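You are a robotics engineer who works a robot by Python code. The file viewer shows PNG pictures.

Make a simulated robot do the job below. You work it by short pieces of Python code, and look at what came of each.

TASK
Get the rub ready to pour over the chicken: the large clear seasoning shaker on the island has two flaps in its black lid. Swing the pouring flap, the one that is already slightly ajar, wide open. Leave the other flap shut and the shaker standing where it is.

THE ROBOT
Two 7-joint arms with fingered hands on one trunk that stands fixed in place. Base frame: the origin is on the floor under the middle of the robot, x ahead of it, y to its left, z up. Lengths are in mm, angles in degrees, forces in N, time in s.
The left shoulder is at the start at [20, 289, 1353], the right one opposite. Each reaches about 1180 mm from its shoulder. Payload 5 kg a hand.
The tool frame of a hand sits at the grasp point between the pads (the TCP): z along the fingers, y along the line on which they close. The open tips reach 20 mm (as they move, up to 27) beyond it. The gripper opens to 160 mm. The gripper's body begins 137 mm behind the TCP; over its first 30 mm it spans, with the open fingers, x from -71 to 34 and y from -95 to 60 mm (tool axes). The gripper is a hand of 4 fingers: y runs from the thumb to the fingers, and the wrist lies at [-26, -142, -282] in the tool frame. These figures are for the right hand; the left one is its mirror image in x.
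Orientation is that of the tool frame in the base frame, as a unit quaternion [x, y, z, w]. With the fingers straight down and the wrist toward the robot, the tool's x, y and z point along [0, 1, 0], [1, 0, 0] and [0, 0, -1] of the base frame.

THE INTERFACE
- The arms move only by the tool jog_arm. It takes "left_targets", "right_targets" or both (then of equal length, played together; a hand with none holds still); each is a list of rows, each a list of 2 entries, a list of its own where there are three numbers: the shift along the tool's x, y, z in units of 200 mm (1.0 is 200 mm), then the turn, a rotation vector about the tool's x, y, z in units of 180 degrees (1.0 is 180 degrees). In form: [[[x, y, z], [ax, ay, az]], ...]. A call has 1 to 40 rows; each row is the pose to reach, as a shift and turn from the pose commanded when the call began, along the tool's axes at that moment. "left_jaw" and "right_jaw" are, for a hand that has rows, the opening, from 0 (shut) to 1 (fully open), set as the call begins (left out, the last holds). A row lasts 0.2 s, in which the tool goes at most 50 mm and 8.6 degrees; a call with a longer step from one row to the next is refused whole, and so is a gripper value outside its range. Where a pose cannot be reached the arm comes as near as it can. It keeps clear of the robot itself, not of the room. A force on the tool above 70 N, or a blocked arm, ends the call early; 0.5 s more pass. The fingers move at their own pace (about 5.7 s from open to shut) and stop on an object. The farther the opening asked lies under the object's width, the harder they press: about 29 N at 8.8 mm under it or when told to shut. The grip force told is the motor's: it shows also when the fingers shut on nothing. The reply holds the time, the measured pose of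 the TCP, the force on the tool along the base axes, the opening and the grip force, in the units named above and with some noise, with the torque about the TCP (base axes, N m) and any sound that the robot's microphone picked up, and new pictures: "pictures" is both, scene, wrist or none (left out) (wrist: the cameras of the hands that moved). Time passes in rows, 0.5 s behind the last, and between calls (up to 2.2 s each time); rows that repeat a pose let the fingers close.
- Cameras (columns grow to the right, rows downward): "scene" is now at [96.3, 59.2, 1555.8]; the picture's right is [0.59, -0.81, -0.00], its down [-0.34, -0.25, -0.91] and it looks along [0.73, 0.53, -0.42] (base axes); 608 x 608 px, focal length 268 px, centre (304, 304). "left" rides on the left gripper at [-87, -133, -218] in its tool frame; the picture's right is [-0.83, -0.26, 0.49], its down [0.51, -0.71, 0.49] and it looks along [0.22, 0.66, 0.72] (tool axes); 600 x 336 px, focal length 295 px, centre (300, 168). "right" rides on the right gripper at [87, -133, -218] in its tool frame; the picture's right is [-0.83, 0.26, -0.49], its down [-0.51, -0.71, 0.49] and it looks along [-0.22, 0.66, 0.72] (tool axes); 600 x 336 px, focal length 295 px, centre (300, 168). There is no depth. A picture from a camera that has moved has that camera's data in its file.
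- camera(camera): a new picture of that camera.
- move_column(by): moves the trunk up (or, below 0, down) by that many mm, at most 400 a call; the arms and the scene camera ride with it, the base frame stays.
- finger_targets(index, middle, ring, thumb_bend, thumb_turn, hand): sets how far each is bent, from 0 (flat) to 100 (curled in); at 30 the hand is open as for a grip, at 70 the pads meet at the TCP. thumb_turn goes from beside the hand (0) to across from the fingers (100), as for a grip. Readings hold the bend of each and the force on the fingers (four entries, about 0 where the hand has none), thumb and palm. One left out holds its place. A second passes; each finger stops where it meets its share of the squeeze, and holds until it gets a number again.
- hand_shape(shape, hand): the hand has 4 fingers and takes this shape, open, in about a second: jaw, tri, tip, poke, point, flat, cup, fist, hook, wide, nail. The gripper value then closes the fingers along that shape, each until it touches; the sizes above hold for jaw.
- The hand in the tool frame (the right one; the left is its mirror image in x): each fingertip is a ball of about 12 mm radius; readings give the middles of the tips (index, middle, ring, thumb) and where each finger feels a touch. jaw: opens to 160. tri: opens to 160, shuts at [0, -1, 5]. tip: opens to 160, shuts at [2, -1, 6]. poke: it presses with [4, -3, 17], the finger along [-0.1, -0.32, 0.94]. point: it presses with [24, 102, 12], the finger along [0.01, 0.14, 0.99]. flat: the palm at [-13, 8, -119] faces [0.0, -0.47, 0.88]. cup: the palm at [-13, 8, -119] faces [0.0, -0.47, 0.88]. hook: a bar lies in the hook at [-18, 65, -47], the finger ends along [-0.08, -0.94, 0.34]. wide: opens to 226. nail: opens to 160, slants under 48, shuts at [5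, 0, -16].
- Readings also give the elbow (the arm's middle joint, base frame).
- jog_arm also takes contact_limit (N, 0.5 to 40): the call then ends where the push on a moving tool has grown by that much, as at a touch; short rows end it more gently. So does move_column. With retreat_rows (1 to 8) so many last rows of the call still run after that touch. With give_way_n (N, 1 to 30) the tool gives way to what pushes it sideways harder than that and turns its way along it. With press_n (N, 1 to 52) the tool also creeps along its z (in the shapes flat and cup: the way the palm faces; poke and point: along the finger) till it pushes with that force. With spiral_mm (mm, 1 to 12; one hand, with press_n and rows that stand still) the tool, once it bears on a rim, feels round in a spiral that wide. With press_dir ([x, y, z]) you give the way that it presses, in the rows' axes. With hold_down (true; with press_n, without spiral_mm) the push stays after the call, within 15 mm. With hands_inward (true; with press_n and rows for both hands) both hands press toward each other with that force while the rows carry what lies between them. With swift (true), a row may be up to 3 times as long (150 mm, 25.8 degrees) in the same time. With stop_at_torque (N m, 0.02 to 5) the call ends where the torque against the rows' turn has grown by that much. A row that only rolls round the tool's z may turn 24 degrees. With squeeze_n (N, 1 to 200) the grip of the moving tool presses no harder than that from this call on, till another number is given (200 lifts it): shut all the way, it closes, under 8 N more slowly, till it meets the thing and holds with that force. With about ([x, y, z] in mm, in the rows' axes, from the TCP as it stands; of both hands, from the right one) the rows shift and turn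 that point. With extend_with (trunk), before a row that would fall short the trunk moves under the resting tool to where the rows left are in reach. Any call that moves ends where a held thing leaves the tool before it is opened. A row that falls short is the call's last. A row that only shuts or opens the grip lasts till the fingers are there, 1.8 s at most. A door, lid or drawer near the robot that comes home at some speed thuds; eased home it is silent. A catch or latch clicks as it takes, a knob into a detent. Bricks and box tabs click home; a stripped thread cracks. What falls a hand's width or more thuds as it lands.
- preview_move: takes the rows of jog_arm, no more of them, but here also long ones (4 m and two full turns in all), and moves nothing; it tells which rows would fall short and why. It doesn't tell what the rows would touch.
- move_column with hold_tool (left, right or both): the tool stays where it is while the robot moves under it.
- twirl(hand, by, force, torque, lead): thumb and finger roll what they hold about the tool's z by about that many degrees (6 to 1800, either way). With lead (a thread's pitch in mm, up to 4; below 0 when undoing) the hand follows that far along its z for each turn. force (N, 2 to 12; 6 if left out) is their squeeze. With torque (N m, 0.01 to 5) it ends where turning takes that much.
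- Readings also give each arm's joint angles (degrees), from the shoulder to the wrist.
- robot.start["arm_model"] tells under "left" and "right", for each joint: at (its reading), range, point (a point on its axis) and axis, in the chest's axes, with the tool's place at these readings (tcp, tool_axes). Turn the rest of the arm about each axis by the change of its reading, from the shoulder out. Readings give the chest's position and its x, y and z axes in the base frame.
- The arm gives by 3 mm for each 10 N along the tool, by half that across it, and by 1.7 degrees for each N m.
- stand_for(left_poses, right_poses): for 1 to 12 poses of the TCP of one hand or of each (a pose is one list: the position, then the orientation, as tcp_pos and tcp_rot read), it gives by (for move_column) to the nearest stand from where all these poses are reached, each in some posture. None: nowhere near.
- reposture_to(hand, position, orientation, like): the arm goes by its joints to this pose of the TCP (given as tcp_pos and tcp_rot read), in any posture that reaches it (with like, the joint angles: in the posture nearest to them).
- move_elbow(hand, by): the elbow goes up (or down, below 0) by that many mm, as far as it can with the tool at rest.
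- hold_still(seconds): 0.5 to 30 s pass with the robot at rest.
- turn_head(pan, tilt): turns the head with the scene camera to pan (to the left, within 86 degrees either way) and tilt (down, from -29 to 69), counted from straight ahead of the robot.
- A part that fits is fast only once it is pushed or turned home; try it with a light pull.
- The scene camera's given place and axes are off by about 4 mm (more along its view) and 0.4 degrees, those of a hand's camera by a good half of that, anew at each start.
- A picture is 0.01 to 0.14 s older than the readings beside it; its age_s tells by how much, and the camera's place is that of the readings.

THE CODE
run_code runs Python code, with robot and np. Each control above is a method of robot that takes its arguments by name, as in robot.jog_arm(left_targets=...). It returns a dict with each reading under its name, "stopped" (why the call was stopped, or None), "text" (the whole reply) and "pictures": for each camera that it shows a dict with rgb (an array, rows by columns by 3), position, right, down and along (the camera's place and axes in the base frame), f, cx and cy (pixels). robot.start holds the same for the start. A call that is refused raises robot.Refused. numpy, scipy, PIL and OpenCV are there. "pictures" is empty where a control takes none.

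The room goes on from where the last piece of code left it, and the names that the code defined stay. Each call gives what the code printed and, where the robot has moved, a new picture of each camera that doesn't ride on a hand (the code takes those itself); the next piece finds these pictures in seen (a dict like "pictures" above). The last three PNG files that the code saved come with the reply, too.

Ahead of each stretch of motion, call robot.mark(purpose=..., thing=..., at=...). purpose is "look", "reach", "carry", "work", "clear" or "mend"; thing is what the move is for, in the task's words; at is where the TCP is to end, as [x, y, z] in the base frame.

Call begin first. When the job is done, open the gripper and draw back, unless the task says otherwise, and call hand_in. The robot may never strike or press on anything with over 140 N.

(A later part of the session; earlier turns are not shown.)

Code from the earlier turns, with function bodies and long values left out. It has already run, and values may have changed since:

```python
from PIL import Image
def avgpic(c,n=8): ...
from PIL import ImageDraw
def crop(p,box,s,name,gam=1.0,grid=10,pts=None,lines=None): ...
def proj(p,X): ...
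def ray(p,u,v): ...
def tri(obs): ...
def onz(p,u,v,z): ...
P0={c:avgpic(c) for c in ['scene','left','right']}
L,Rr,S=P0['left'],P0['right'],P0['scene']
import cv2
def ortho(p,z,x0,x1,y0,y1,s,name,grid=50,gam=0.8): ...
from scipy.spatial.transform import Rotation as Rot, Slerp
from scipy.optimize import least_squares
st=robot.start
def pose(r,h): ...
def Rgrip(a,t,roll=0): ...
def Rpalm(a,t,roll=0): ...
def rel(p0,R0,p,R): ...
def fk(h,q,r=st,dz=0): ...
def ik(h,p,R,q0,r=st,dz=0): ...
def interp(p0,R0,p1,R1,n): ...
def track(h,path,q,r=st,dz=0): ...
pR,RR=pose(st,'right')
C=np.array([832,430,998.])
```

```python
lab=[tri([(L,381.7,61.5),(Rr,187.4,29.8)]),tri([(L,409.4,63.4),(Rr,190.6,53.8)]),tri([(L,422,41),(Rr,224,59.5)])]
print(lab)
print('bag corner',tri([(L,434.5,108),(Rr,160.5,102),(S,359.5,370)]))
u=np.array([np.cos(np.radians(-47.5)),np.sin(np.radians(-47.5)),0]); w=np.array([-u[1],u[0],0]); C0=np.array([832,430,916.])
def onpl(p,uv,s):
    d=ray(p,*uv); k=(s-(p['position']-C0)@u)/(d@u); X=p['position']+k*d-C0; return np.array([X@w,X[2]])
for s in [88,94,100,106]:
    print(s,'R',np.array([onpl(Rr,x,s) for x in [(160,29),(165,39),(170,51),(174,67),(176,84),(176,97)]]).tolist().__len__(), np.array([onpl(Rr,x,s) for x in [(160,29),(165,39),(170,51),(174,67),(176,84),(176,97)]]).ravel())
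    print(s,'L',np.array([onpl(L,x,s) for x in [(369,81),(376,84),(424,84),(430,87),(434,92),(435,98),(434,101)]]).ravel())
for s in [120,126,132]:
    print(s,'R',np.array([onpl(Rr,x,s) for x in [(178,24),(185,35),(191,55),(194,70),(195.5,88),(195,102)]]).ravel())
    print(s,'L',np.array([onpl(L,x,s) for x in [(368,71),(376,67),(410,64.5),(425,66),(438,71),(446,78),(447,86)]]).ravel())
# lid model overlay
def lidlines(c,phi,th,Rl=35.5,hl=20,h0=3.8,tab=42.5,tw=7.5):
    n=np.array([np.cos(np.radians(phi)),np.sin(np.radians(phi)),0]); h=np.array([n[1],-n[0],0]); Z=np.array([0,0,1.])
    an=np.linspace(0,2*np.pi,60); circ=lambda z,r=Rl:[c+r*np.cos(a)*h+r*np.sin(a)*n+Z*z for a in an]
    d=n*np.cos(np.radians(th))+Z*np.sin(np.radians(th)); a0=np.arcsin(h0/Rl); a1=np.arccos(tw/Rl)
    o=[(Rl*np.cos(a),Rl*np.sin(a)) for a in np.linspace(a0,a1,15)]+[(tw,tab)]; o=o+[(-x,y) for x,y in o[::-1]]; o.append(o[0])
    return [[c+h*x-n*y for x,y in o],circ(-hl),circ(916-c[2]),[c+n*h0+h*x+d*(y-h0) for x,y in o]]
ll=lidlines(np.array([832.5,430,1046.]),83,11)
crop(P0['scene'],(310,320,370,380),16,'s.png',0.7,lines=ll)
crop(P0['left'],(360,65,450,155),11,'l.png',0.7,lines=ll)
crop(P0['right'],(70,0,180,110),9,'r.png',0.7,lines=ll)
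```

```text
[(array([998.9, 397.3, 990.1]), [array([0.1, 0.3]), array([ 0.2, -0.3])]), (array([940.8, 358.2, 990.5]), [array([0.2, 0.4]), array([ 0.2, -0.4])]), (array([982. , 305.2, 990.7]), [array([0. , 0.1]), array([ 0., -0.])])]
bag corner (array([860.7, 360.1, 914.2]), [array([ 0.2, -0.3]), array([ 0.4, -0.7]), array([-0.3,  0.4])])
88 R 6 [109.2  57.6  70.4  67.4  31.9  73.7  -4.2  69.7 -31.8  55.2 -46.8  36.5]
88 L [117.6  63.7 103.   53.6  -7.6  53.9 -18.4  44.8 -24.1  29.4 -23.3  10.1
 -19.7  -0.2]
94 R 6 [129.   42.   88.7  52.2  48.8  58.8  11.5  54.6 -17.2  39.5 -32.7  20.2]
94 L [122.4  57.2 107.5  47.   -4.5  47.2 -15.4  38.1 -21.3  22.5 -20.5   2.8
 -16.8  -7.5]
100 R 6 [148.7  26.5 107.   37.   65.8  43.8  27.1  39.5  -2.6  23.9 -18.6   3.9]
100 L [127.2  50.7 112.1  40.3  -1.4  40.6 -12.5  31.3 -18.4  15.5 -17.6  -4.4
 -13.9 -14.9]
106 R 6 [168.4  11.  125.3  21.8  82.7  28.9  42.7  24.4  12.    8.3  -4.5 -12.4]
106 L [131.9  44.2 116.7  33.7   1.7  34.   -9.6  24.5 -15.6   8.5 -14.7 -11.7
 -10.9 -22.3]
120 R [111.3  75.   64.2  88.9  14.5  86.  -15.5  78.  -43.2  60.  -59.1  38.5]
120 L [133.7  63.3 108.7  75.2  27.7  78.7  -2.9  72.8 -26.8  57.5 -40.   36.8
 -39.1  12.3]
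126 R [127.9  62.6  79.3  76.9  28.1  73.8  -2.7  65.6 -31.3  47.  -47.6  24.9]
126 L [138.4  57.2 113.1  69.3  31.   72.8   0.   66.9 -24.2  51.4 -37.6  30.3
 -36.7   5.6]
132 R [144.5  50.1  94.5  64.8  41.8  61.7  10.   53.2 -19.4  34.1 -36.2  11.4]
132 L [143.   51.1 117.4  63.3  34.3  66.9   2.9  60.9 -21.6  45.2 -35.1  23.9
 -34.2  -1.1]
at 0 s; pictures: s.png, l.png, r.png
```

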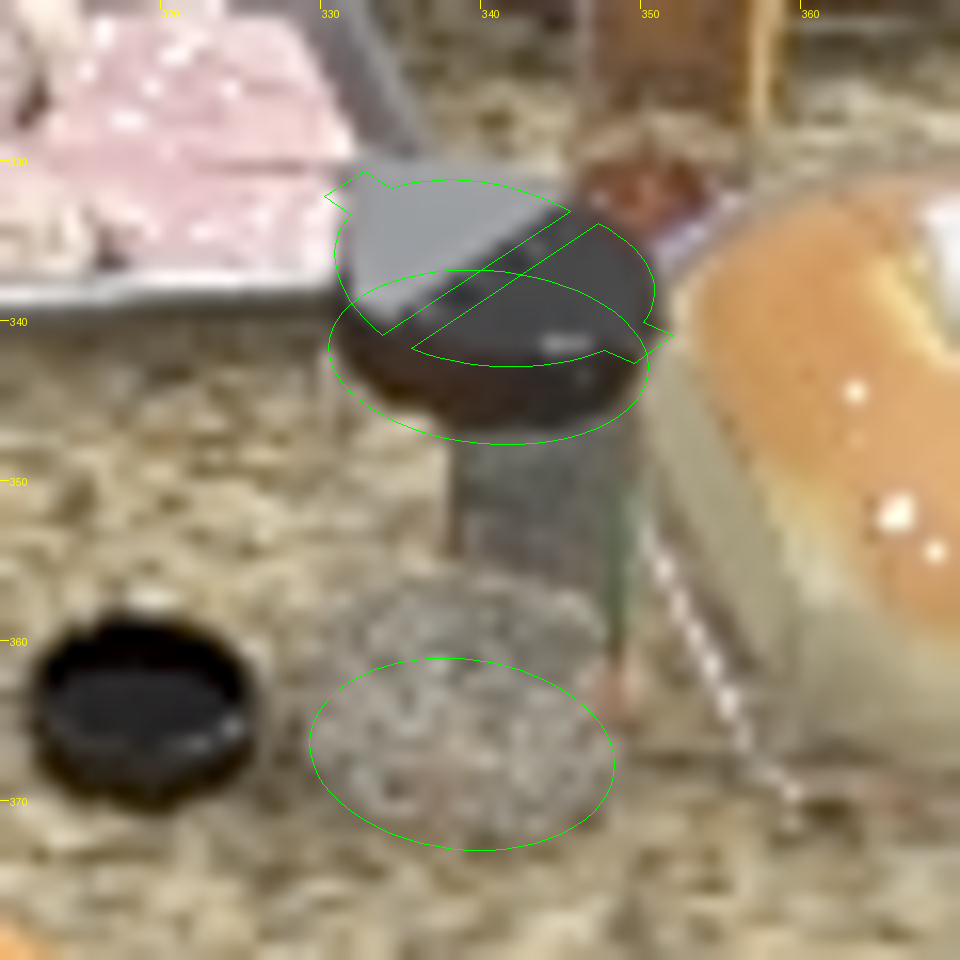

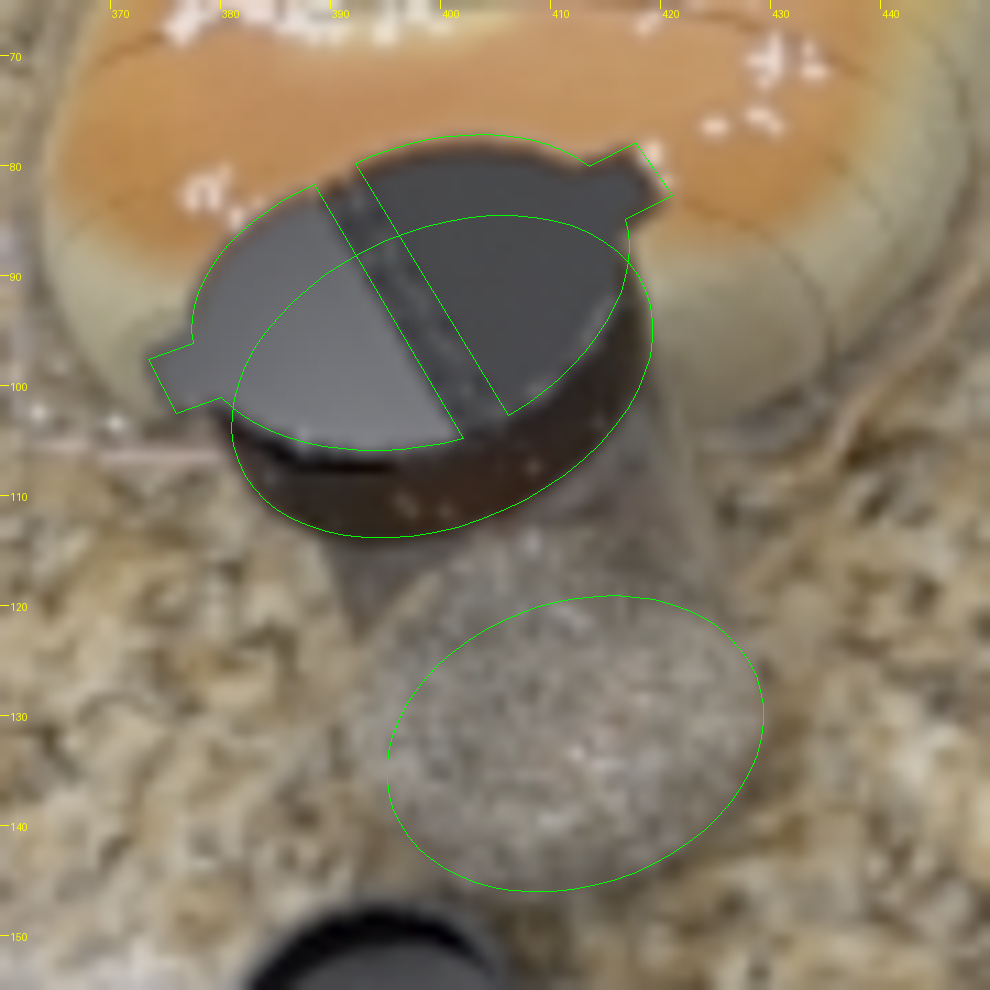

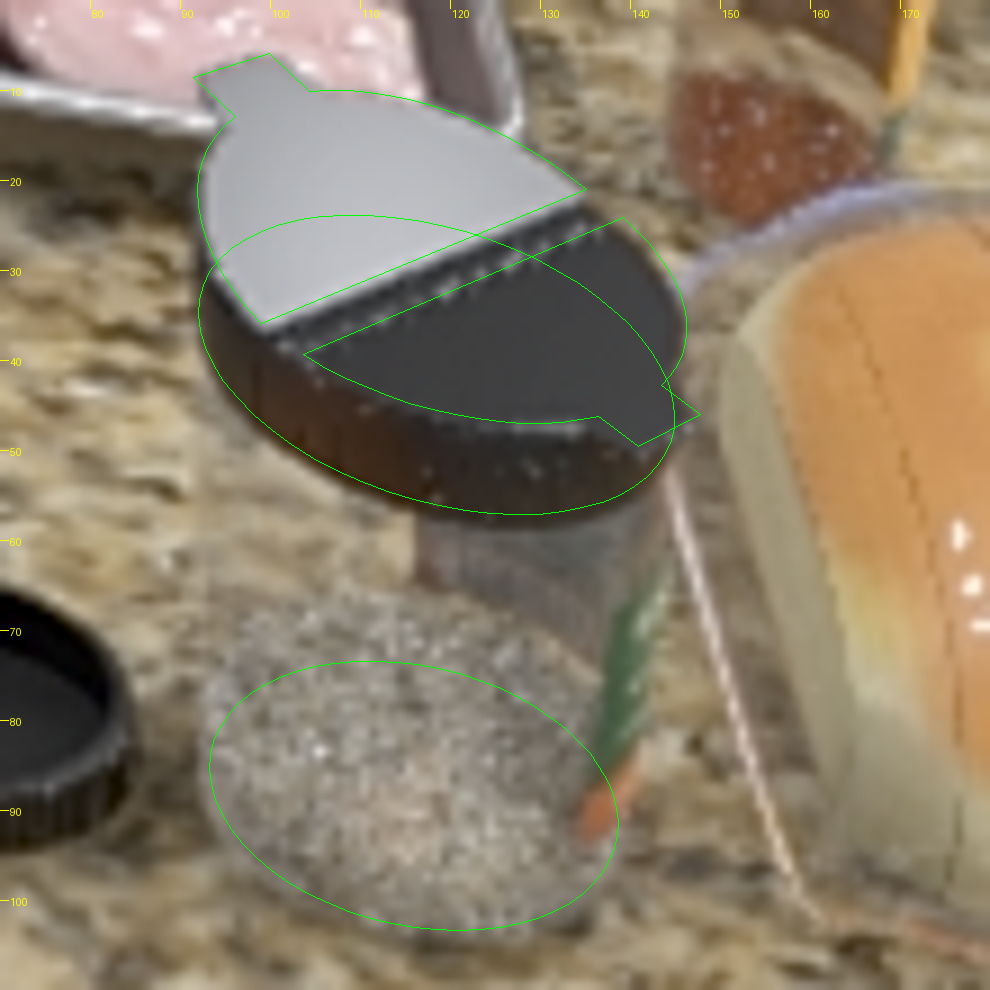

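```python
robot.mark(purpose="reach",thing="seasoning shaker",at=[827,424,1000])
r=robot.move_column(by=-170)
print(r['text'])
robot.mark(purpose="reach",thing="pouring flap",at=[785,545,985])
r=robot.hand_shape(shape='point',hand='left')
print(r['text'])
P1={c:avgpic(c,4) for c in ['scene','left','right']}
crop(P1['left'],(0,0,600,336),2,'l.png',grid=50)
crop(P1['right'],(0,0,600,336),2,'r.png',grid=50)
crop(P1['scene'],(150,180,310,340),6,'s.png',0.8)
```

```text
time_s: 2.8
left_tcp_pos: [553.0, 619.6, 1071.4]
left_tcp_rot: [0.707, 0.707, -0.002, 0.0]
left_force: [0.2, 0.9, -1.4]
left_ft_torque: [0.0, 0.04, 0.01]
left_finger_gap: 159.8
left_grasp_force: 0.0
left_shape: jaw
left_bend: [30.0, 30.0, 30.0, 30.0, 97.0]
left_finger forces: [0.0, 0.0, 0.0, 0.2, 0.1, 0.1]
left_fingertips: [[-11.3, 91.1, 5.0], [19.1, 92.6, 5.8], [47.4, 93.4, -0.5], [0.8, -93.0, 2.7]]
left_joint angles: [147.2, -2.9, -58.7, 110.0, -100.9, 55.8, 81.8]
left_elbow: [279.4, 296.6, 1549.7]
right_tcp_pos: [591.0, 105.3, 1013.9]
right_tcp_rot: [0.707, 0.707, -0.001, 0.001]
right_force: [0.1, -1.2, -0.2]
right_ft_torque: [-0.02, -0.01, -0.02]
right_finger_gap: 159.7
right_grasp_force: 0.1
right_shape: jaw
right_bend: [30.0, 30.0, 30.0, 30.0, 97.0]
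right_finger forces: [0.0, 0.1, 0.0, 0.0, 0.0, 0.1]
right_fingertips: [[11.1, 91.7, 4.9], [-19.1, 92.0, 5.8], [-47.9, 93.4, -0.3], [0.4, -93.3, 2.1]]
right_joint angles: [135.0, 2.9, 60.9, 106.7, 89.4, 60.3, -78.0]
right_elbow: [348.5, -284.0, 1488.0]
trunk travel left (down, up): [-184.0, 506.0]
chest position: [6.4, 3.9, 1181.6]
chest axes: [[1.0, 0.0, -0.0065], [0.0, 1.0, -0.003], [0.0065, 0.003, 1.0]]
head pan, tilt: [35.8, 24.5]
time_s: 4.4
left_tcp_pos: [552.0, 619.3, 1072.6]
left_tcp_rot: [0.707, 0.707, 0.0, -0.002]
left_force: [0.0, 0.1, 0.1]
left_ft_torque: [0.03, -0.01, -0.01]
left_finger_gap: 0.0
left_grasp_force: 0.0
left_shape: point
left_bend: [26.0, 98.0, 98.0, 100.0, 60.0]
left_finger forces: [0.0, 0.0, 0.0, 0.1, 0.1, 0.0]
left_fingertips: [[-22.5, 98.9, 2.3], [17.4, -12.1, -86.1], [44.8, -16.1, -95.8], [-30.8, 52.0, -41.7]]
left_joint angles: [147.2, -3.0, -58.8, 110.1, -101.0, 55.7, 81.8]
left_elbow: [276.0, 296.1, 1547.1]
right_tcp_pos: [591.4, 106.7, 1012.2]
right_tcp_rot: [0.707, 0.707, -0.001, 0.001]
right_force: [0.0, 0.5, 0.7]
right_ft_torque: [-0.02, -0.02, 0.0]
right_finger_gap: 159.7
right_grasp_force: 0.1
right_shape: jaw
right_bend: [30.0, 30.0, 30.0, 30.0, 97.0]
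right_finger forces: [0.0, 0.1, 0.1, 0.0, 0.0, 0.1]
right_fingertips: [[11.1, 91.7, 4.9], [-19.1, 92.0, 5.8], [-47.9, 93.4, -0.3], [0.4, -93.3, 2.1]]
right_joint angles: [135.0, 2.9, 60.9, 106.8, 89.4, 60.3, -78.0]
right_elbow: [348.5, -284.0, 1488.0]
trunk travel left (down, up): [-184.0, 506.0]
chest position: [6.4, 3.9, 1181.5]
chest axes: [[1.0, 0.0, -0.0065], [0.0, 1.0, -0.003], [0.0065, 0.003, 1.0]]
head pan, tilt: [35.8, 24.5]
at 4 s; pictures: scene, l.png, r.png, s.png
```

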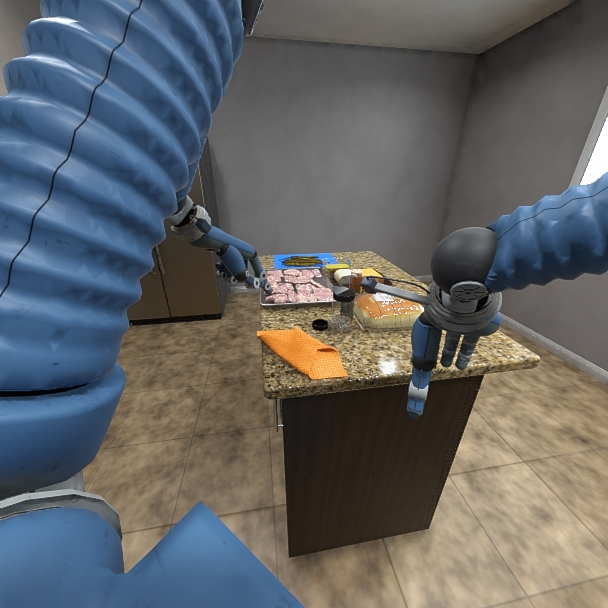

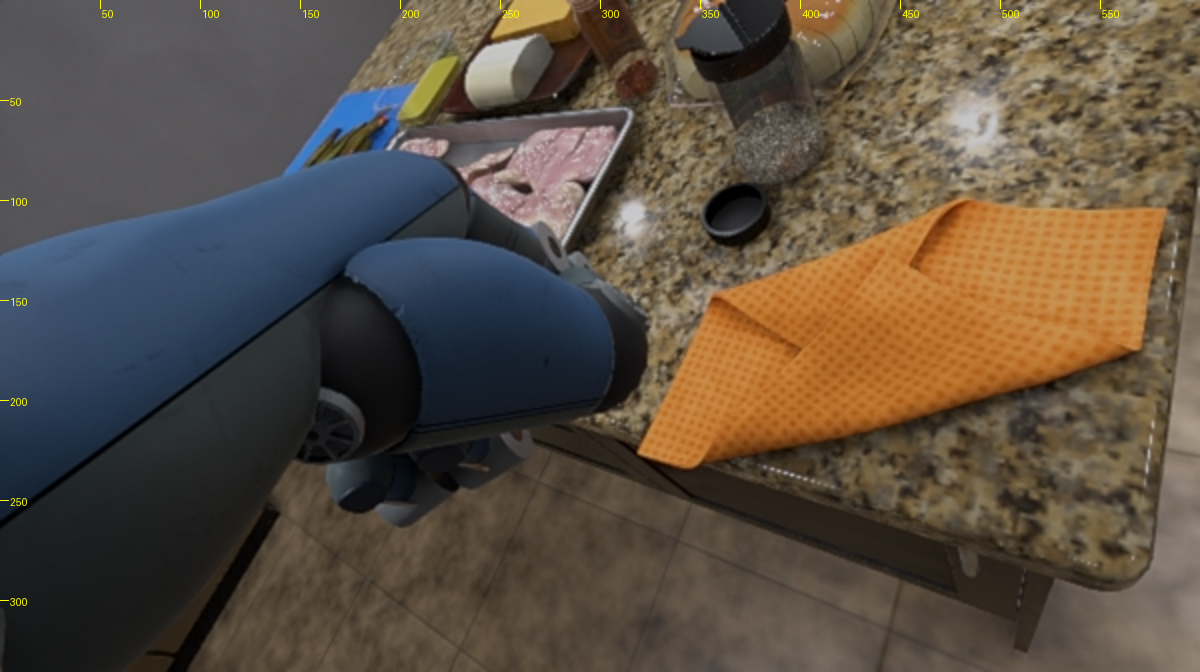

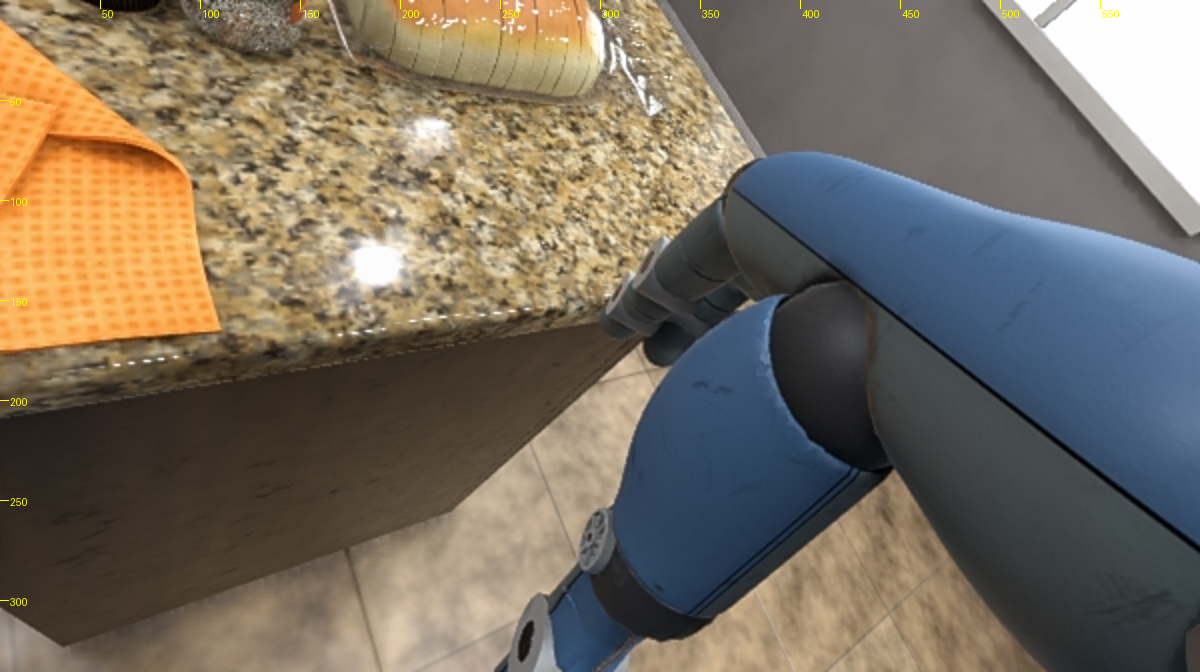

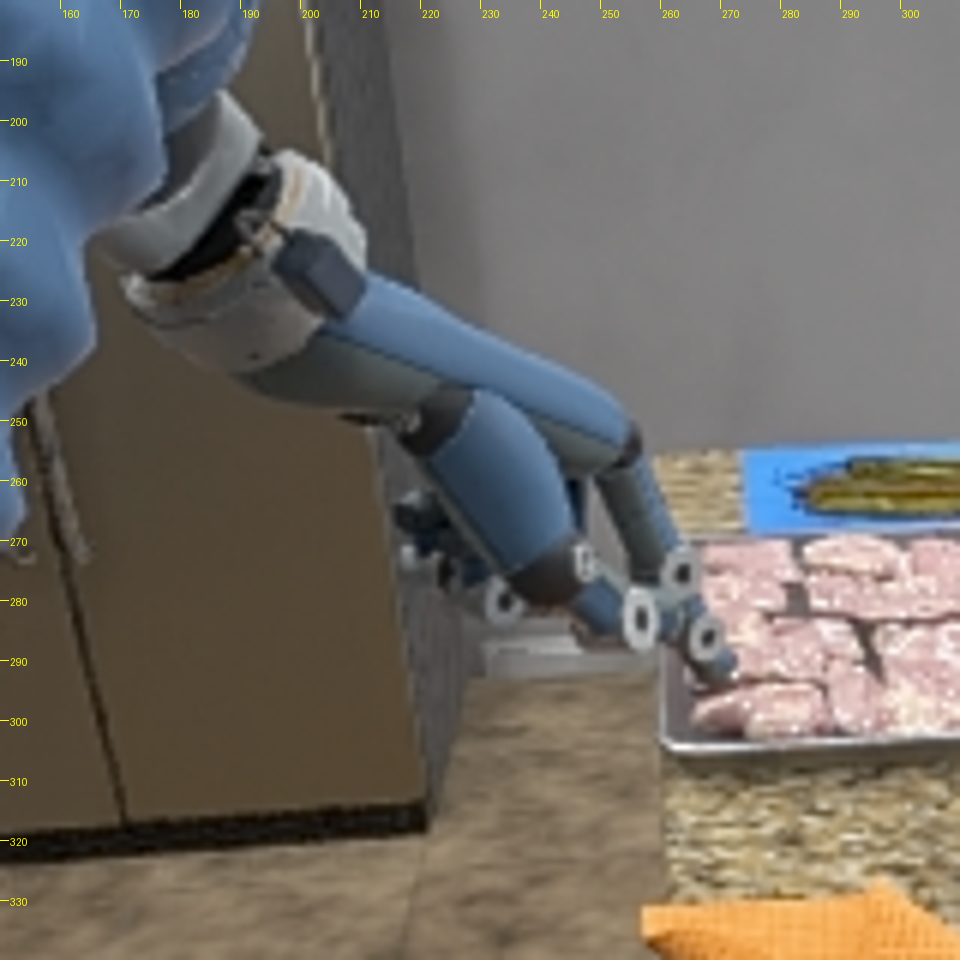

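```python
cur=r
pR,RR=pose(cur,'right'); pL,RL=pose(cur,'left')
TIP=np.array([-22.5,98.9,2.3])
LID=np.array([832.3,430,1045.5]); phi=83
nv=np.array([np.cos(np.radians(phi)),np.sin(np.radians(phi)),0]); hv=np.array([nv[1],-nv[0],0]); Z=np.array([0,0,1.])
RG=Rgrip(52,20); pG=np.array([LID[0],LID[1],996])-RG.apply([0,0,4])
pPre=pG-RG.apply([0,0,75])
RF=Rpalm(-55,52); tipPre=LID+nv*90+Z*5; pFpre=tipPre-RF.apply(TIP)
def ease(n): 
    t=np.arange(1,n+1)/n; return t-np.sin(2*np.pi*t)/(2*np.pi)*0.6
def path(p0,R0,p1,R1,n,via=None,off=np.zeros(3)):
    sl=Slerp([0,1],Rot.concatenate([R0,R1])); a=p0+R0.apply(off); b=p1+R1.apply(off); m=(a+b)/2 if via is None else np.array(via,float); out=[]
    for s in np.clip(ease(n),0,1):
        R=sl(s); out.append(((1-s)**2*a+2*s*(1-s)*m+s*s*b-R.apply(off),R))
    return out
print(np.degrees((RR.inv()*RG).magnitude()),np.degrees((RL.inv()*RF).magnitude()),pG,pPre,pFpre)
N=26
pa=path(pR,RR,pPre,RG,N,via=pPre-RG.apply([0,0,130])); pb=path(pL,RL,pFpre,RF,N,via=[770,600,1085],off=TIP)
rowsR=[rel(pR,RR,*x) for x in pa]; rowsL=[rel(pL,RL,*x) for x in pb]
pv=robot.preview_move(right_targets=rowsR+[rel(pR,RR,pG,RG)]*3,left_targets=rowsL+[rel(pL,RL,LID+nv*47-Z*8-RF.apply(TIP),RF),rel(pL,RL,LID+nv*30+Z*25-RF.apply(TIP),RF),rel(pL,RL,LID-nv*20+Z*30-RF.apply(TIP),RF)])
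print(pv['text'])
qR=np.array(cur['right_joint angles']);qL=np.array(cur['left_joint angles'])
for k,((p,R),(p2,R2)) in enumerate(zip(pa,pb)):
    qR,e=ik('right',p,R,qR,cur); qL,e2=ik('left',p2,R2,qL,cur)
    if k%3==1: print(k,'ring',p+R.apply([-48,93,0]),'thumb',p+R.apply([0,-93,3]),'cam',p+R.apply([87,-133,-218]),qR,round(e,1),'|',p2,qL,round(e2,1),fk('left',qL,cur)[0][3])
```

```text
78.6153031542973 66.12783781893295 [830.  427.  997.4] [ 786.6  371.5 1023. ] [816.2 597.2 991.4]
every row is in reach
left fingertips at the last pose, as now bent (base frame): [[829.0, 409.0, 1078.0], [781.0, 548.0, 1078.0], [799.0, 572.0, 1083.0], [786.0, 457.0, 1083.0]]
right fingertips at the last pose, as now bent (base frame): [[905.0, 376.0, 1009.0], [900.0, 368.0, 981.0], [891.0, 355.0, 956.0], [757.0, 485.0, 1000.0]]
1 ring [ 691.2   67.9 1015.2] thumb [ 506.2  119.5 1011.5] cam [ 464.9  199.3 1234.9] [133.5   1.9  60.5 104.1  88.4  59.3 -76.7] 0.0 | [ 560.4  622.4 1071.3] [ 146.    -0.7  -57.6  107.4 -100.4   56.2   80.8] 0.0 [ 282.7  313.  1543.3]
4 ring [ 705.7   87.3 1020.3] thumb [ 523.   146.8 1016. ] cam [ 478.1  209.6 1244.1] [132.8   1.2  60.6 102.4  85.9  57.5 -71.4] 0.0 | [ 578.7  628.3 1068.1] [145.8   3.2 -56.1 104.2 -99.8  58.   77.6] 0.0 [ 283.4  342.4 1539.6]
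7 ring [ 728.1  118.2 1025.9] thumb [ 550.1  190.2 1022.1] cam [ 497.6  225.  1254.6] [131.3  -0.2  60.6 100.   80.8  55.1 -61.6] 0.0 | [ 609.   635.7 1061.7] [144.7   9.3 -53.4  98.5 -99.2  61.2  73.2] 0.0 [ 286.5  388.4 1527.2]
10 ring [ 757.2  159.2 1027.9] thumb [ 586.7  247.7 1027.9] cam [ 520.6  244.1 1259.4] [128.3  -2.6  60.6  96.9  71.5  53.2 -46. ] 0.0 | [ 651.6  640.7 1050.8] [141.7  17.2 -49.   89.3 -99.3  66.4  68.7] 0.0 [ 295.2  446.4 1497.4]
13 ring [ 787.4  203.5 1022.2] thumb [ 626.8  308.7 1030.9] cam [ 541.3  264.2 1251.6] [123.1  -5.9  60.8  92.8  58.8  54.3 -27.2] 0.0 | [ 700.6  638.7 1035.7] [135.5  25.3 -42.5  76.7 -99.7  73.2  65.7] 0.0 [ 312.   501.2 1445.6]
16 ring [ 813.3  243.1 1009.9] thumb [ 662.8  360.8 1030.2] cam [ 556.5  283.  1231.9] [116.9  -9.7  61.   87.6  46.9  57.7 -10.7] 0.0 | [ 746.3  628.8 1019.6] [126.1  31.5 -34.7  61.8 -99.5  80.5  65. ] 0.0 [ 334.   539.1 1378.1]
19 ring [831.8 272.3 996. ] thumb [ 689.1  397.1 1027.3] cam [ 565.9  298.3 1209.1] [111.3 -13.5  60.8  82.1  38.5  61.    0.6] 0.0 | [ 781.1  615.8 1006.1] [115.4  35.  -27.4  46.6 -97.9  86.8  66.8] 0.0 [ 353.2  558.4 1307.7]
22 ring [843.  290.3 985.3] thumb [ 705.3  418.5 1024.3] cam [ 571.1  308.7 1191.5] [107.5 -16.3  60.4  77.5  33.7  63.1   7.3] 0.0 | [802.8 604.9 997.1] [105.3  36.9 -21.9  32.1 -95.3  91.2  70.5] 0.0 [ 363.4  567.5 1243.8]
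25 ring [849.8 301.3 977.9] thumb [ 715.  431. 1022.] cam [ 574.   315.4 1179.3] [105.  -18.2  60.   74.2  31.   64.2  11.2] 0.0 | [816.2 597.2 991.4] [ 91.9  38.9 -16.1  11.3 -90.8  94.1  79.1] 0.5 [ 360.1  577.4 1160.7]
at 4 s; pictures: scene
```

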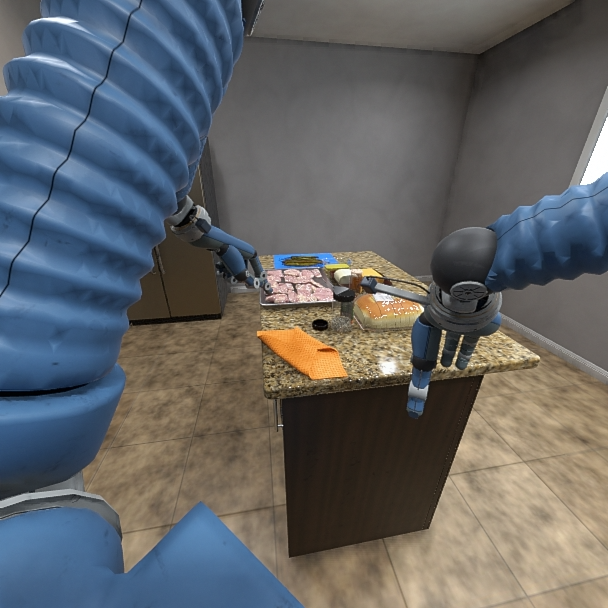

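```python
RF=Rpalm(-44,50); tipPre=LID+nv*78-hv*8+Z*0; pFpre=tipPre-RF.apply(TIP)
N=22
pa=path(pR,RR,pPre,RG,N,via=pPre-RG.apply([0,0,130])); pb=path(pL,RL,pFpre,RF,N,via=[770,590,1080],off=TIP)
rowsR=[rel(pR,RR,*x) for x in pa]; rowsL=[rel(pL,RL,*x) for x in pb]
print(track('left',pb,cur['left_joint angles'],cur))
pv=robot.preview_move(right_targets=rowsR,left_targets=rowsL); print(pv['text'])
if pv['text'].startswith('every row'):
    robot.mark(purpose="reach",thing="seasoning shaker",at=[float(x) for x in pG])
    r=robot.jog_arm(right_targets=rowsR,left_targets=rowsL,right_jaw=0.6)
    cmd={'right':(pPre,RG),'left':(pFpre,RF)}
    print(r['text']); cur=r
    P2={c:avgpic(c,4) for c in ['scene','left','right']}
    ll=lidlines(LID,83,11)
    crop(P2['left'],(0,0,600,336),2,'l.png',grid=50,lines=ll)
    crop(P2['right'],(0,0,600,336),2,'r.png',grid=50,lines=ll)
```

```text
(array([118. ,  34. , -24.2,  59.7, -91.5,  82. ,  54.5]), np.float64(0.005362575913151512))
every row is in reach
left fingertips at the last pose, as now bent (base frame): [[834.0, 507.0, 1048.0], [760.0, 635.0, 1043.0], [773.0, 661.0, 1047.0], [782.0, 546.0, 1051.0]]
right fingertips at the last pose, as now bent (base frame): [[862.0, 320.0, 1035.0], [857.0, 313.0, 1006.0], [848.0, 300.0, 981.0], [713.0, 429.0, 1025.0]]
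time_s: 10.2
left_tcp_pos: [794.0, 577.2, 983.1]
left_tcp_rot: [0.865, 0.367, 0.132, 0.317]
left_force: [-0.1, 0.4, -0.4]
left_ft_torque: [0.01, 0.02, 0.02]
left_finger_gap: 0.0
left_grasp_force: 0.1
left_shape: point
left_bend: [28.0, 100.0, 100.0, 99.0, 87.0]
left_finger forces: [0.0, 0.1, 0.0, 0.0, 0.0, 0.0]
left_fingertips: [[-23.2, 93.3, 4.9], [16.7, -10.7, -89.9], [44.0, -15.6, -98.3], [-29.2, 47.8, -42.0]]
left_joint angles: [121.2, 33.8, -25.0, 63.6, -92.3, 81.7, 52.7]
left_elbow: [345.8, 549.6, 1342.3]
right_tcp_pos: [786.3, 368.4, 1026.7]
right_tcp_rot: [0.737, 0.358, 0.515, -0.252]
right_force: [0.5, 0.0, 0.0]
right_ft_torque: [0.0, 0.0, 0.02]
right_finger_gap: 96.7
right_grasp_force: 0.1
right_shape: jaw
right_bend: [46.0, 46.0, 46.0, 46.0, 99.0]
right_finger forces: [0.0, 0.0, 0.1, 0.0, 0.0, 0.0]
right_fingertips: [[10.4, 59.7, 7.3], [-18.7, 60.1, 5.8], [-48.2, 61.1, -0.3], [0.1, -62.3, 5.3]]
right_joint angles: [106.0, -16.6, 61.4, 77.9, 30.5, 66.5, 11.7]
right_elbow: [429.2, -133.3, 1281.9]
left joints allow a turn about the tool's z of: [40.0, -100.0]
right joints allow a turn about the tool's z of: [310.0, -240.0]
trunk travel left (down, up): [-184.0, 506.0]
chest position: [9.8, 5.7, 1181.5]
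chest axes: [[1.0, -0.0001, -0.0082], [0.0, 1.0, -0.0053], [0.0082, 0.0053, 1.0]]
head pan, tilt: [35.8, 24.5]
at 10 s; pictures: scene, l.png, r.png
```

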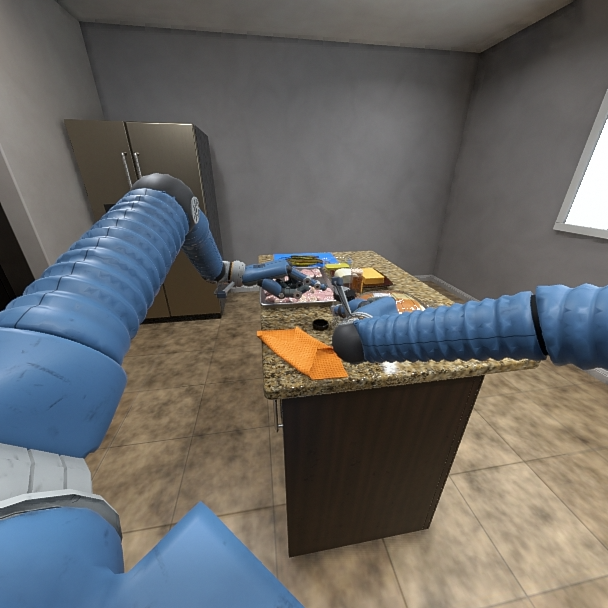

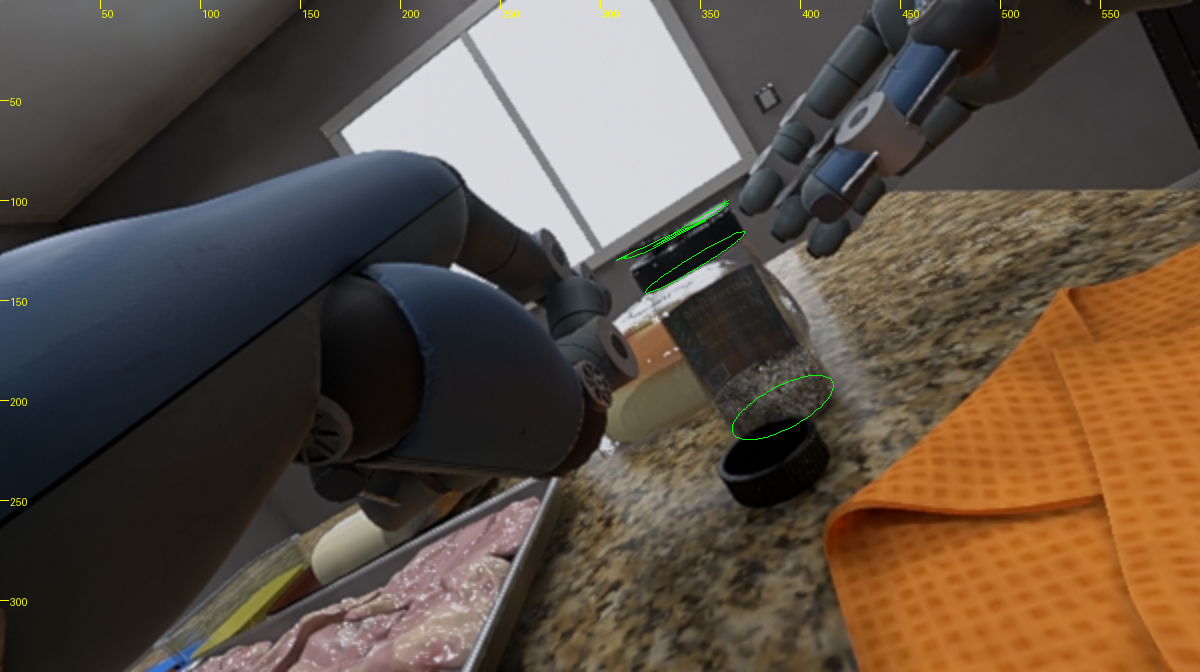

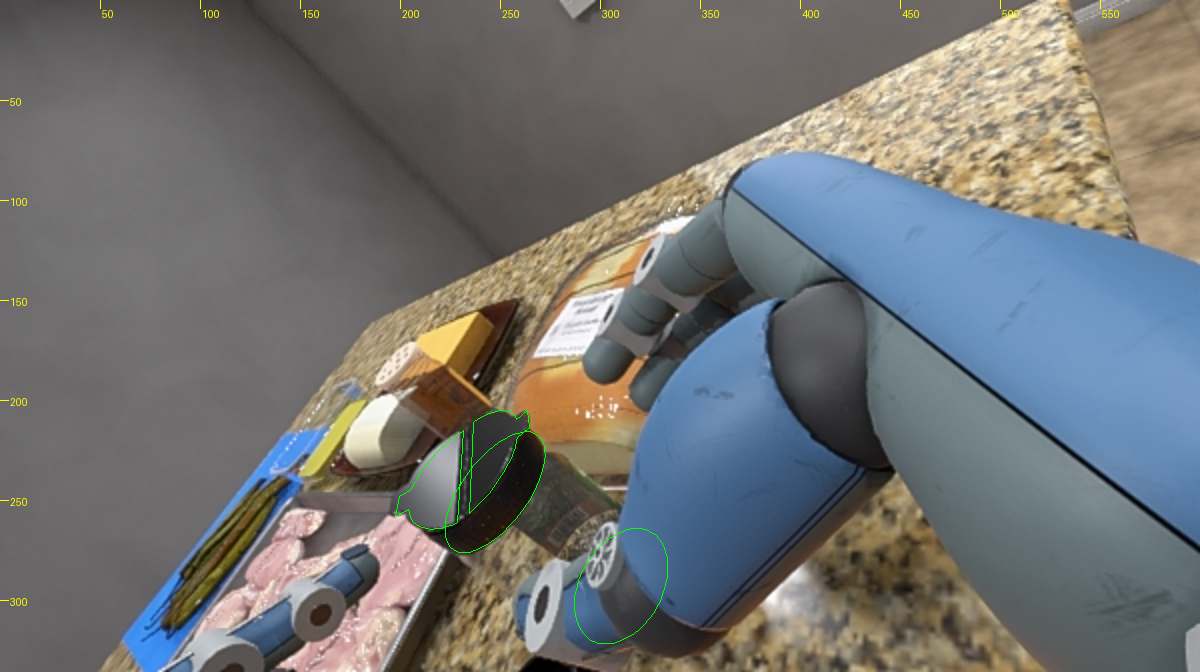

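```python
r=robot.camera(camera='left'); print(r['text'])
P2={c:avgpic(c,6) for c in ['scene','left','right']}
crop(P2['left'],(280,85,440,245),6,'l.png',0.6,lines=ll)
crop(P2['left'],(280,85,440,245),6,'l2.png',0.6)
crop(P2['right'],(160,190,330,336),6,'r.png',0.7,lines=ll)
```

```text
taken
at 10 s; pictures: l.png, l2.png, r.png
```

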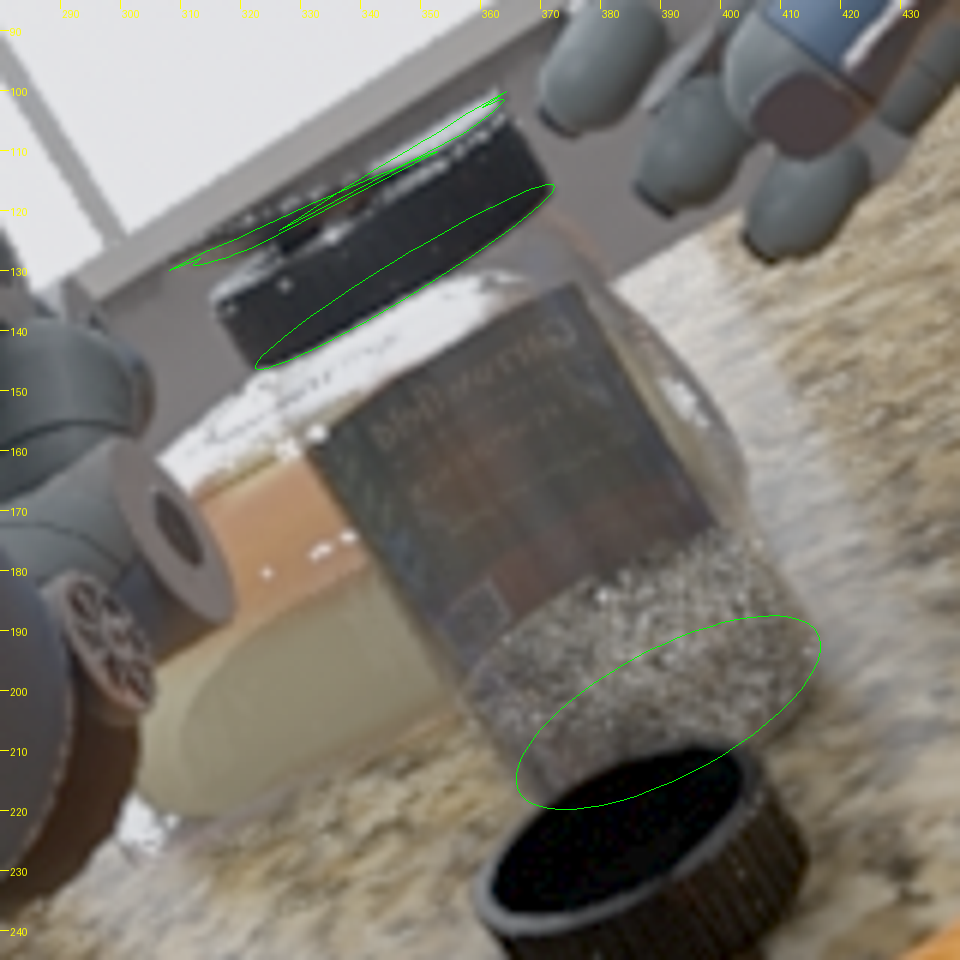

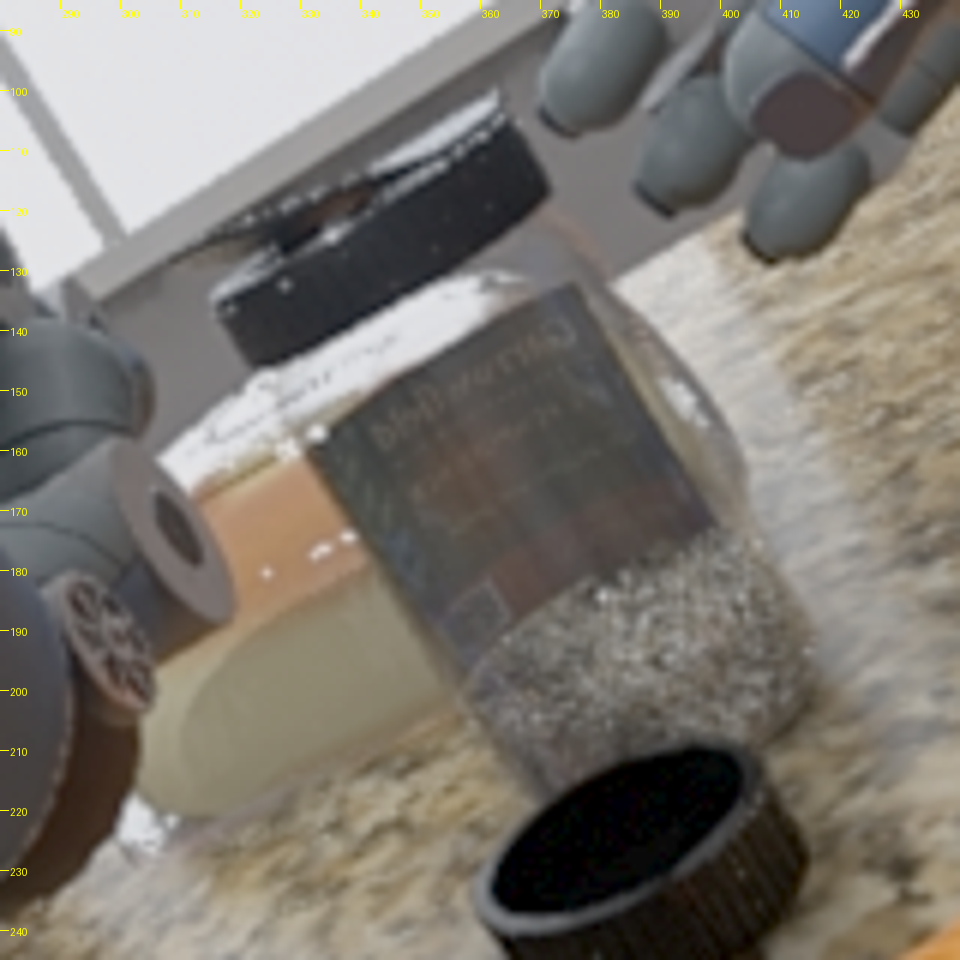

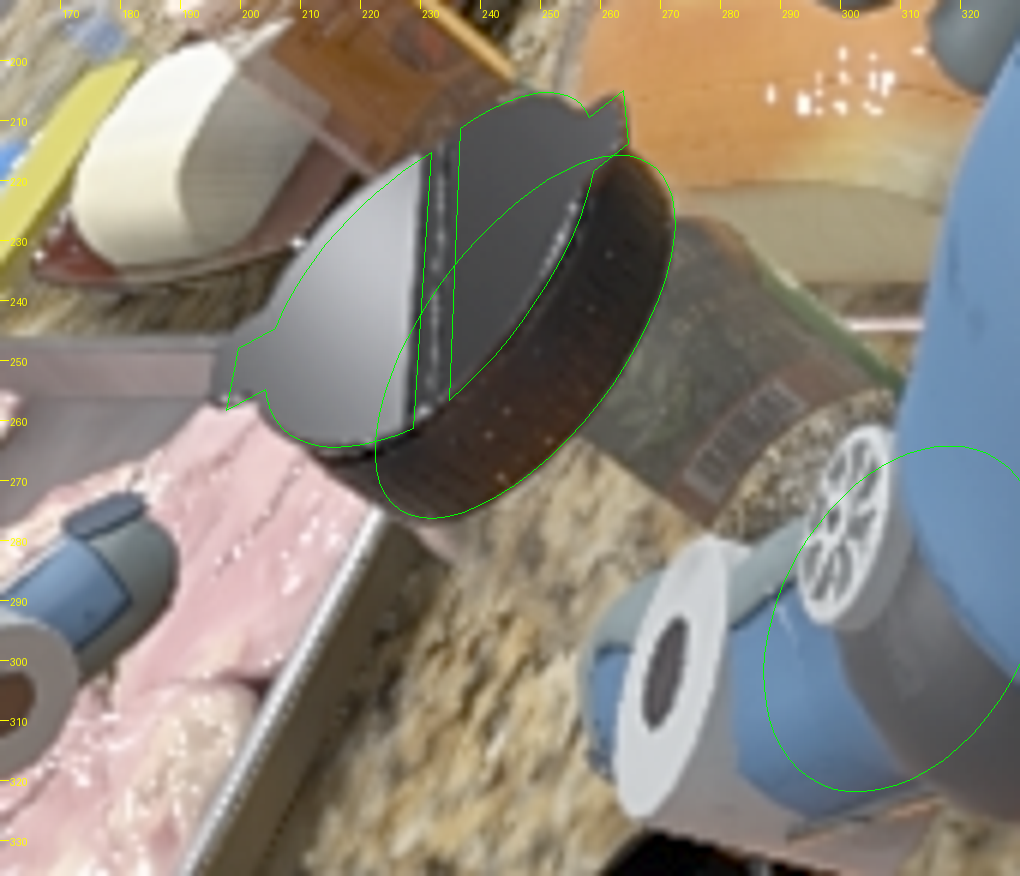

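```python
def camR(p): return Rot.from_matrix(np.c_[p['right'],p['down'],p['along']])
MO={}
for h in ['left','right']:
    p,R=pose(st,h); MO[h]=(R.inv().apply(P0[h]['position']-p),R.inv()*camR(P0[h]))
def tcp_now(h):
    p=robot.camera(camera=h)['pictures'][h]; R=camR(p)*MO[h][1].inv(); return p['position']-R.apply(MO[h][0]),R
for h in ['left','right']:
    p,R=tcp_now(h); print(h,p,cmd[h][0],np.degrees((R*cmd[h][1].inv()).as_rotvec()))
L2,R2=P2['left'],P2['right']
print('hingeFar',tri([(L,388.6,82.7),(Rr,134.7,22.2),(R2,230.5,215.5)]))
print('hingeNear',tri([(L,401.6,104.8),(Rr,99.4,36.7),(R2,227.3,260.6)]))
print('tabfar',tri([(L,373.4,97.3),(Rr,101.1,6.1),(R2,197.3,246.5),(L2,307.5,129)]))
print('tabnear',tri([(L,375.5,101.8),(Rr,92.2,8.3),(R2,195.3,257)]))
print('tabB',tri([(L,417.5,78.8),(Rr,147,47.2),(R2,263.5,205)]),tri([(L,420,83.5),(Rr,141.1,50.6),(R2,264.5,214)]))
p,R=tcp_now('left'); tp=p+R.apply(cur['left_fingertips'][0]); print(tp,proj(R2,tp),proj(L2,tp))
```

```text
left [795.5 575.4 985.3] [793.9 578.2 983.7] [-0.3  0.  -0.1]
right [ 786.   370.3 1025.6] [ 786.6  371.5 1023. ] [ 0.   0.1 -0.1]
hingeFar (array([ 866.5,  429.9, 1045.8]), [array([ 0.1, -0.3]), array([-0.4, -0.8]), array([1. , 0.5])])
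hingeNear (array([ 798.5,  438.4, 1045.8]), [array([0.2, 0. ]), array([-0.3, -0.9]), array([1. , 0.3])])
tabfar (array([ 845.4,  470.1, 1054.6]), [array([ 0.1, -0.3]), array([-0.8, -0.8]), array([1.4, 0.2]), array([-0.1, -0.1])])
tabnear (array([ 830.7,  472.4, 1055. ]), [array([0.2, 0.1]), array([-0.4, -0.8]), array([ 0.8, -0.1])])
tabB (array([ 834.1,  387.4, 1045. ]), [array([ 0.3, -0.1]), array([ 0.2, -0.7]), array([0.5, 1. ])]) (array([ 822.3,  389.8, 1043.2]), [array([ 0.2, -0. ]), array([-0. , -0.7]), array([0.7, 0.5])])
[ 832.9  507.1 1041.8] [182.2 283.2] [297.1 150.4]
at 10 s; pictures: none, as the robot has not moved
```

```python
LID=np.array([831.5,430.3,1045.8])
pG=np.array([LID[0],LID[1],995.5])-RG.apply([0,-1,4])
p,R=tcp_now('right')
rows=[rel(p,R,*x) for x in path(p,R,pG,RG,8)]
robot.mark(purpose="reach",thing="seasoning shaker",at=[float(x) for x in pG])
r=robot.jog_arm(right_targets=rows); cur=r; print(r['text'])
print(pG,tcp_now('right')[0])
P3={c:avgpic(c,4) for c in ['left','right']}
ll=lidlines(LID,83,13)
crop(P3['left'],(260,60,480,260),5,'l.png',0.6,lines=ll)
crop(P3['right'],(160,100,420,336),4,'r.png',0.7,lines=ll)
```

```text
time_s: 12.4
left_tcp_pos: [794.0, 578.6, 983.9]
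left_tcp_rot: [0.865, 0.367, 0.131, 0.317]
left_force: [0.2, 0.2, 0.4]
left_ft_torque: [0.01, -0.04, -0.02]
left_finger_gap: 0.0
left_grasp_force: 0.1
left_shape: point
left_bend: [28.0, 100.0, 100.0, 99.0, 87.0]
left_finger forces: [0.1, 0.0, 0.1, 0.0, 0.0, 0.1]
left_fingertips: [[-23.2, 93.3, 4.9], [16.7, -10.7, -89.9], [44.0, -15.6, -98.3], [-29.2, 47.8, -42.0]]
left_joint angles: [120.8, 33.8, -24.8, 63.5, -92.3, 81.7, 52.5]
left_elbow: [351.3, 551.5, 1345.7]
right_tcp_pos: [828.9, 426.6, 997.1]
right_tcp_rot: [0.737, 0.359, 0.514, -0.251]
right_force: [0.9, -0.2, -0.6]
right_ft_torque: [0.01, -0.03, 0.0]
right_finger_gap: 96.7
right_grasp_force: 0.1
right_shape: jaw
right_bend: [46.0, 46.0, 46.0, 46.0, 99.0]
right_finger forces: [0.1, 0.1, 0.0, 0.0, 0.1, 0.0]
right_fingertips: [[10.4, 59.7, 7.3], [-18.7, 60.1, 5.8], [-48.2, 61.1, -0.3], [0.1, -62.3, 5.3]]
right_joint angles: [92.9, -22.4, 68.4, 58.0, 23.2, 61.5, -0.3]
right_elbow: [422.0, -89.2, 1196.0]
right joints allow a turn about the tool's z of: [20.0, -150.0]
trunk travel left (down, up): [-184.0, 506.0]
chest position: [8.9, 6.6, 1185.4]
chest axes: [[1.0, -0.0001, -0.0085], [0.0, 1.0, -0.0058], [0.0085, 0.0058, 0.9999]]
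head pan, tilt: [35.8, 24.5]
[830.  426.7 996.9] [829.6 426.7 995.8]
at 12 s; pictures: scene, l.png, r.png
```

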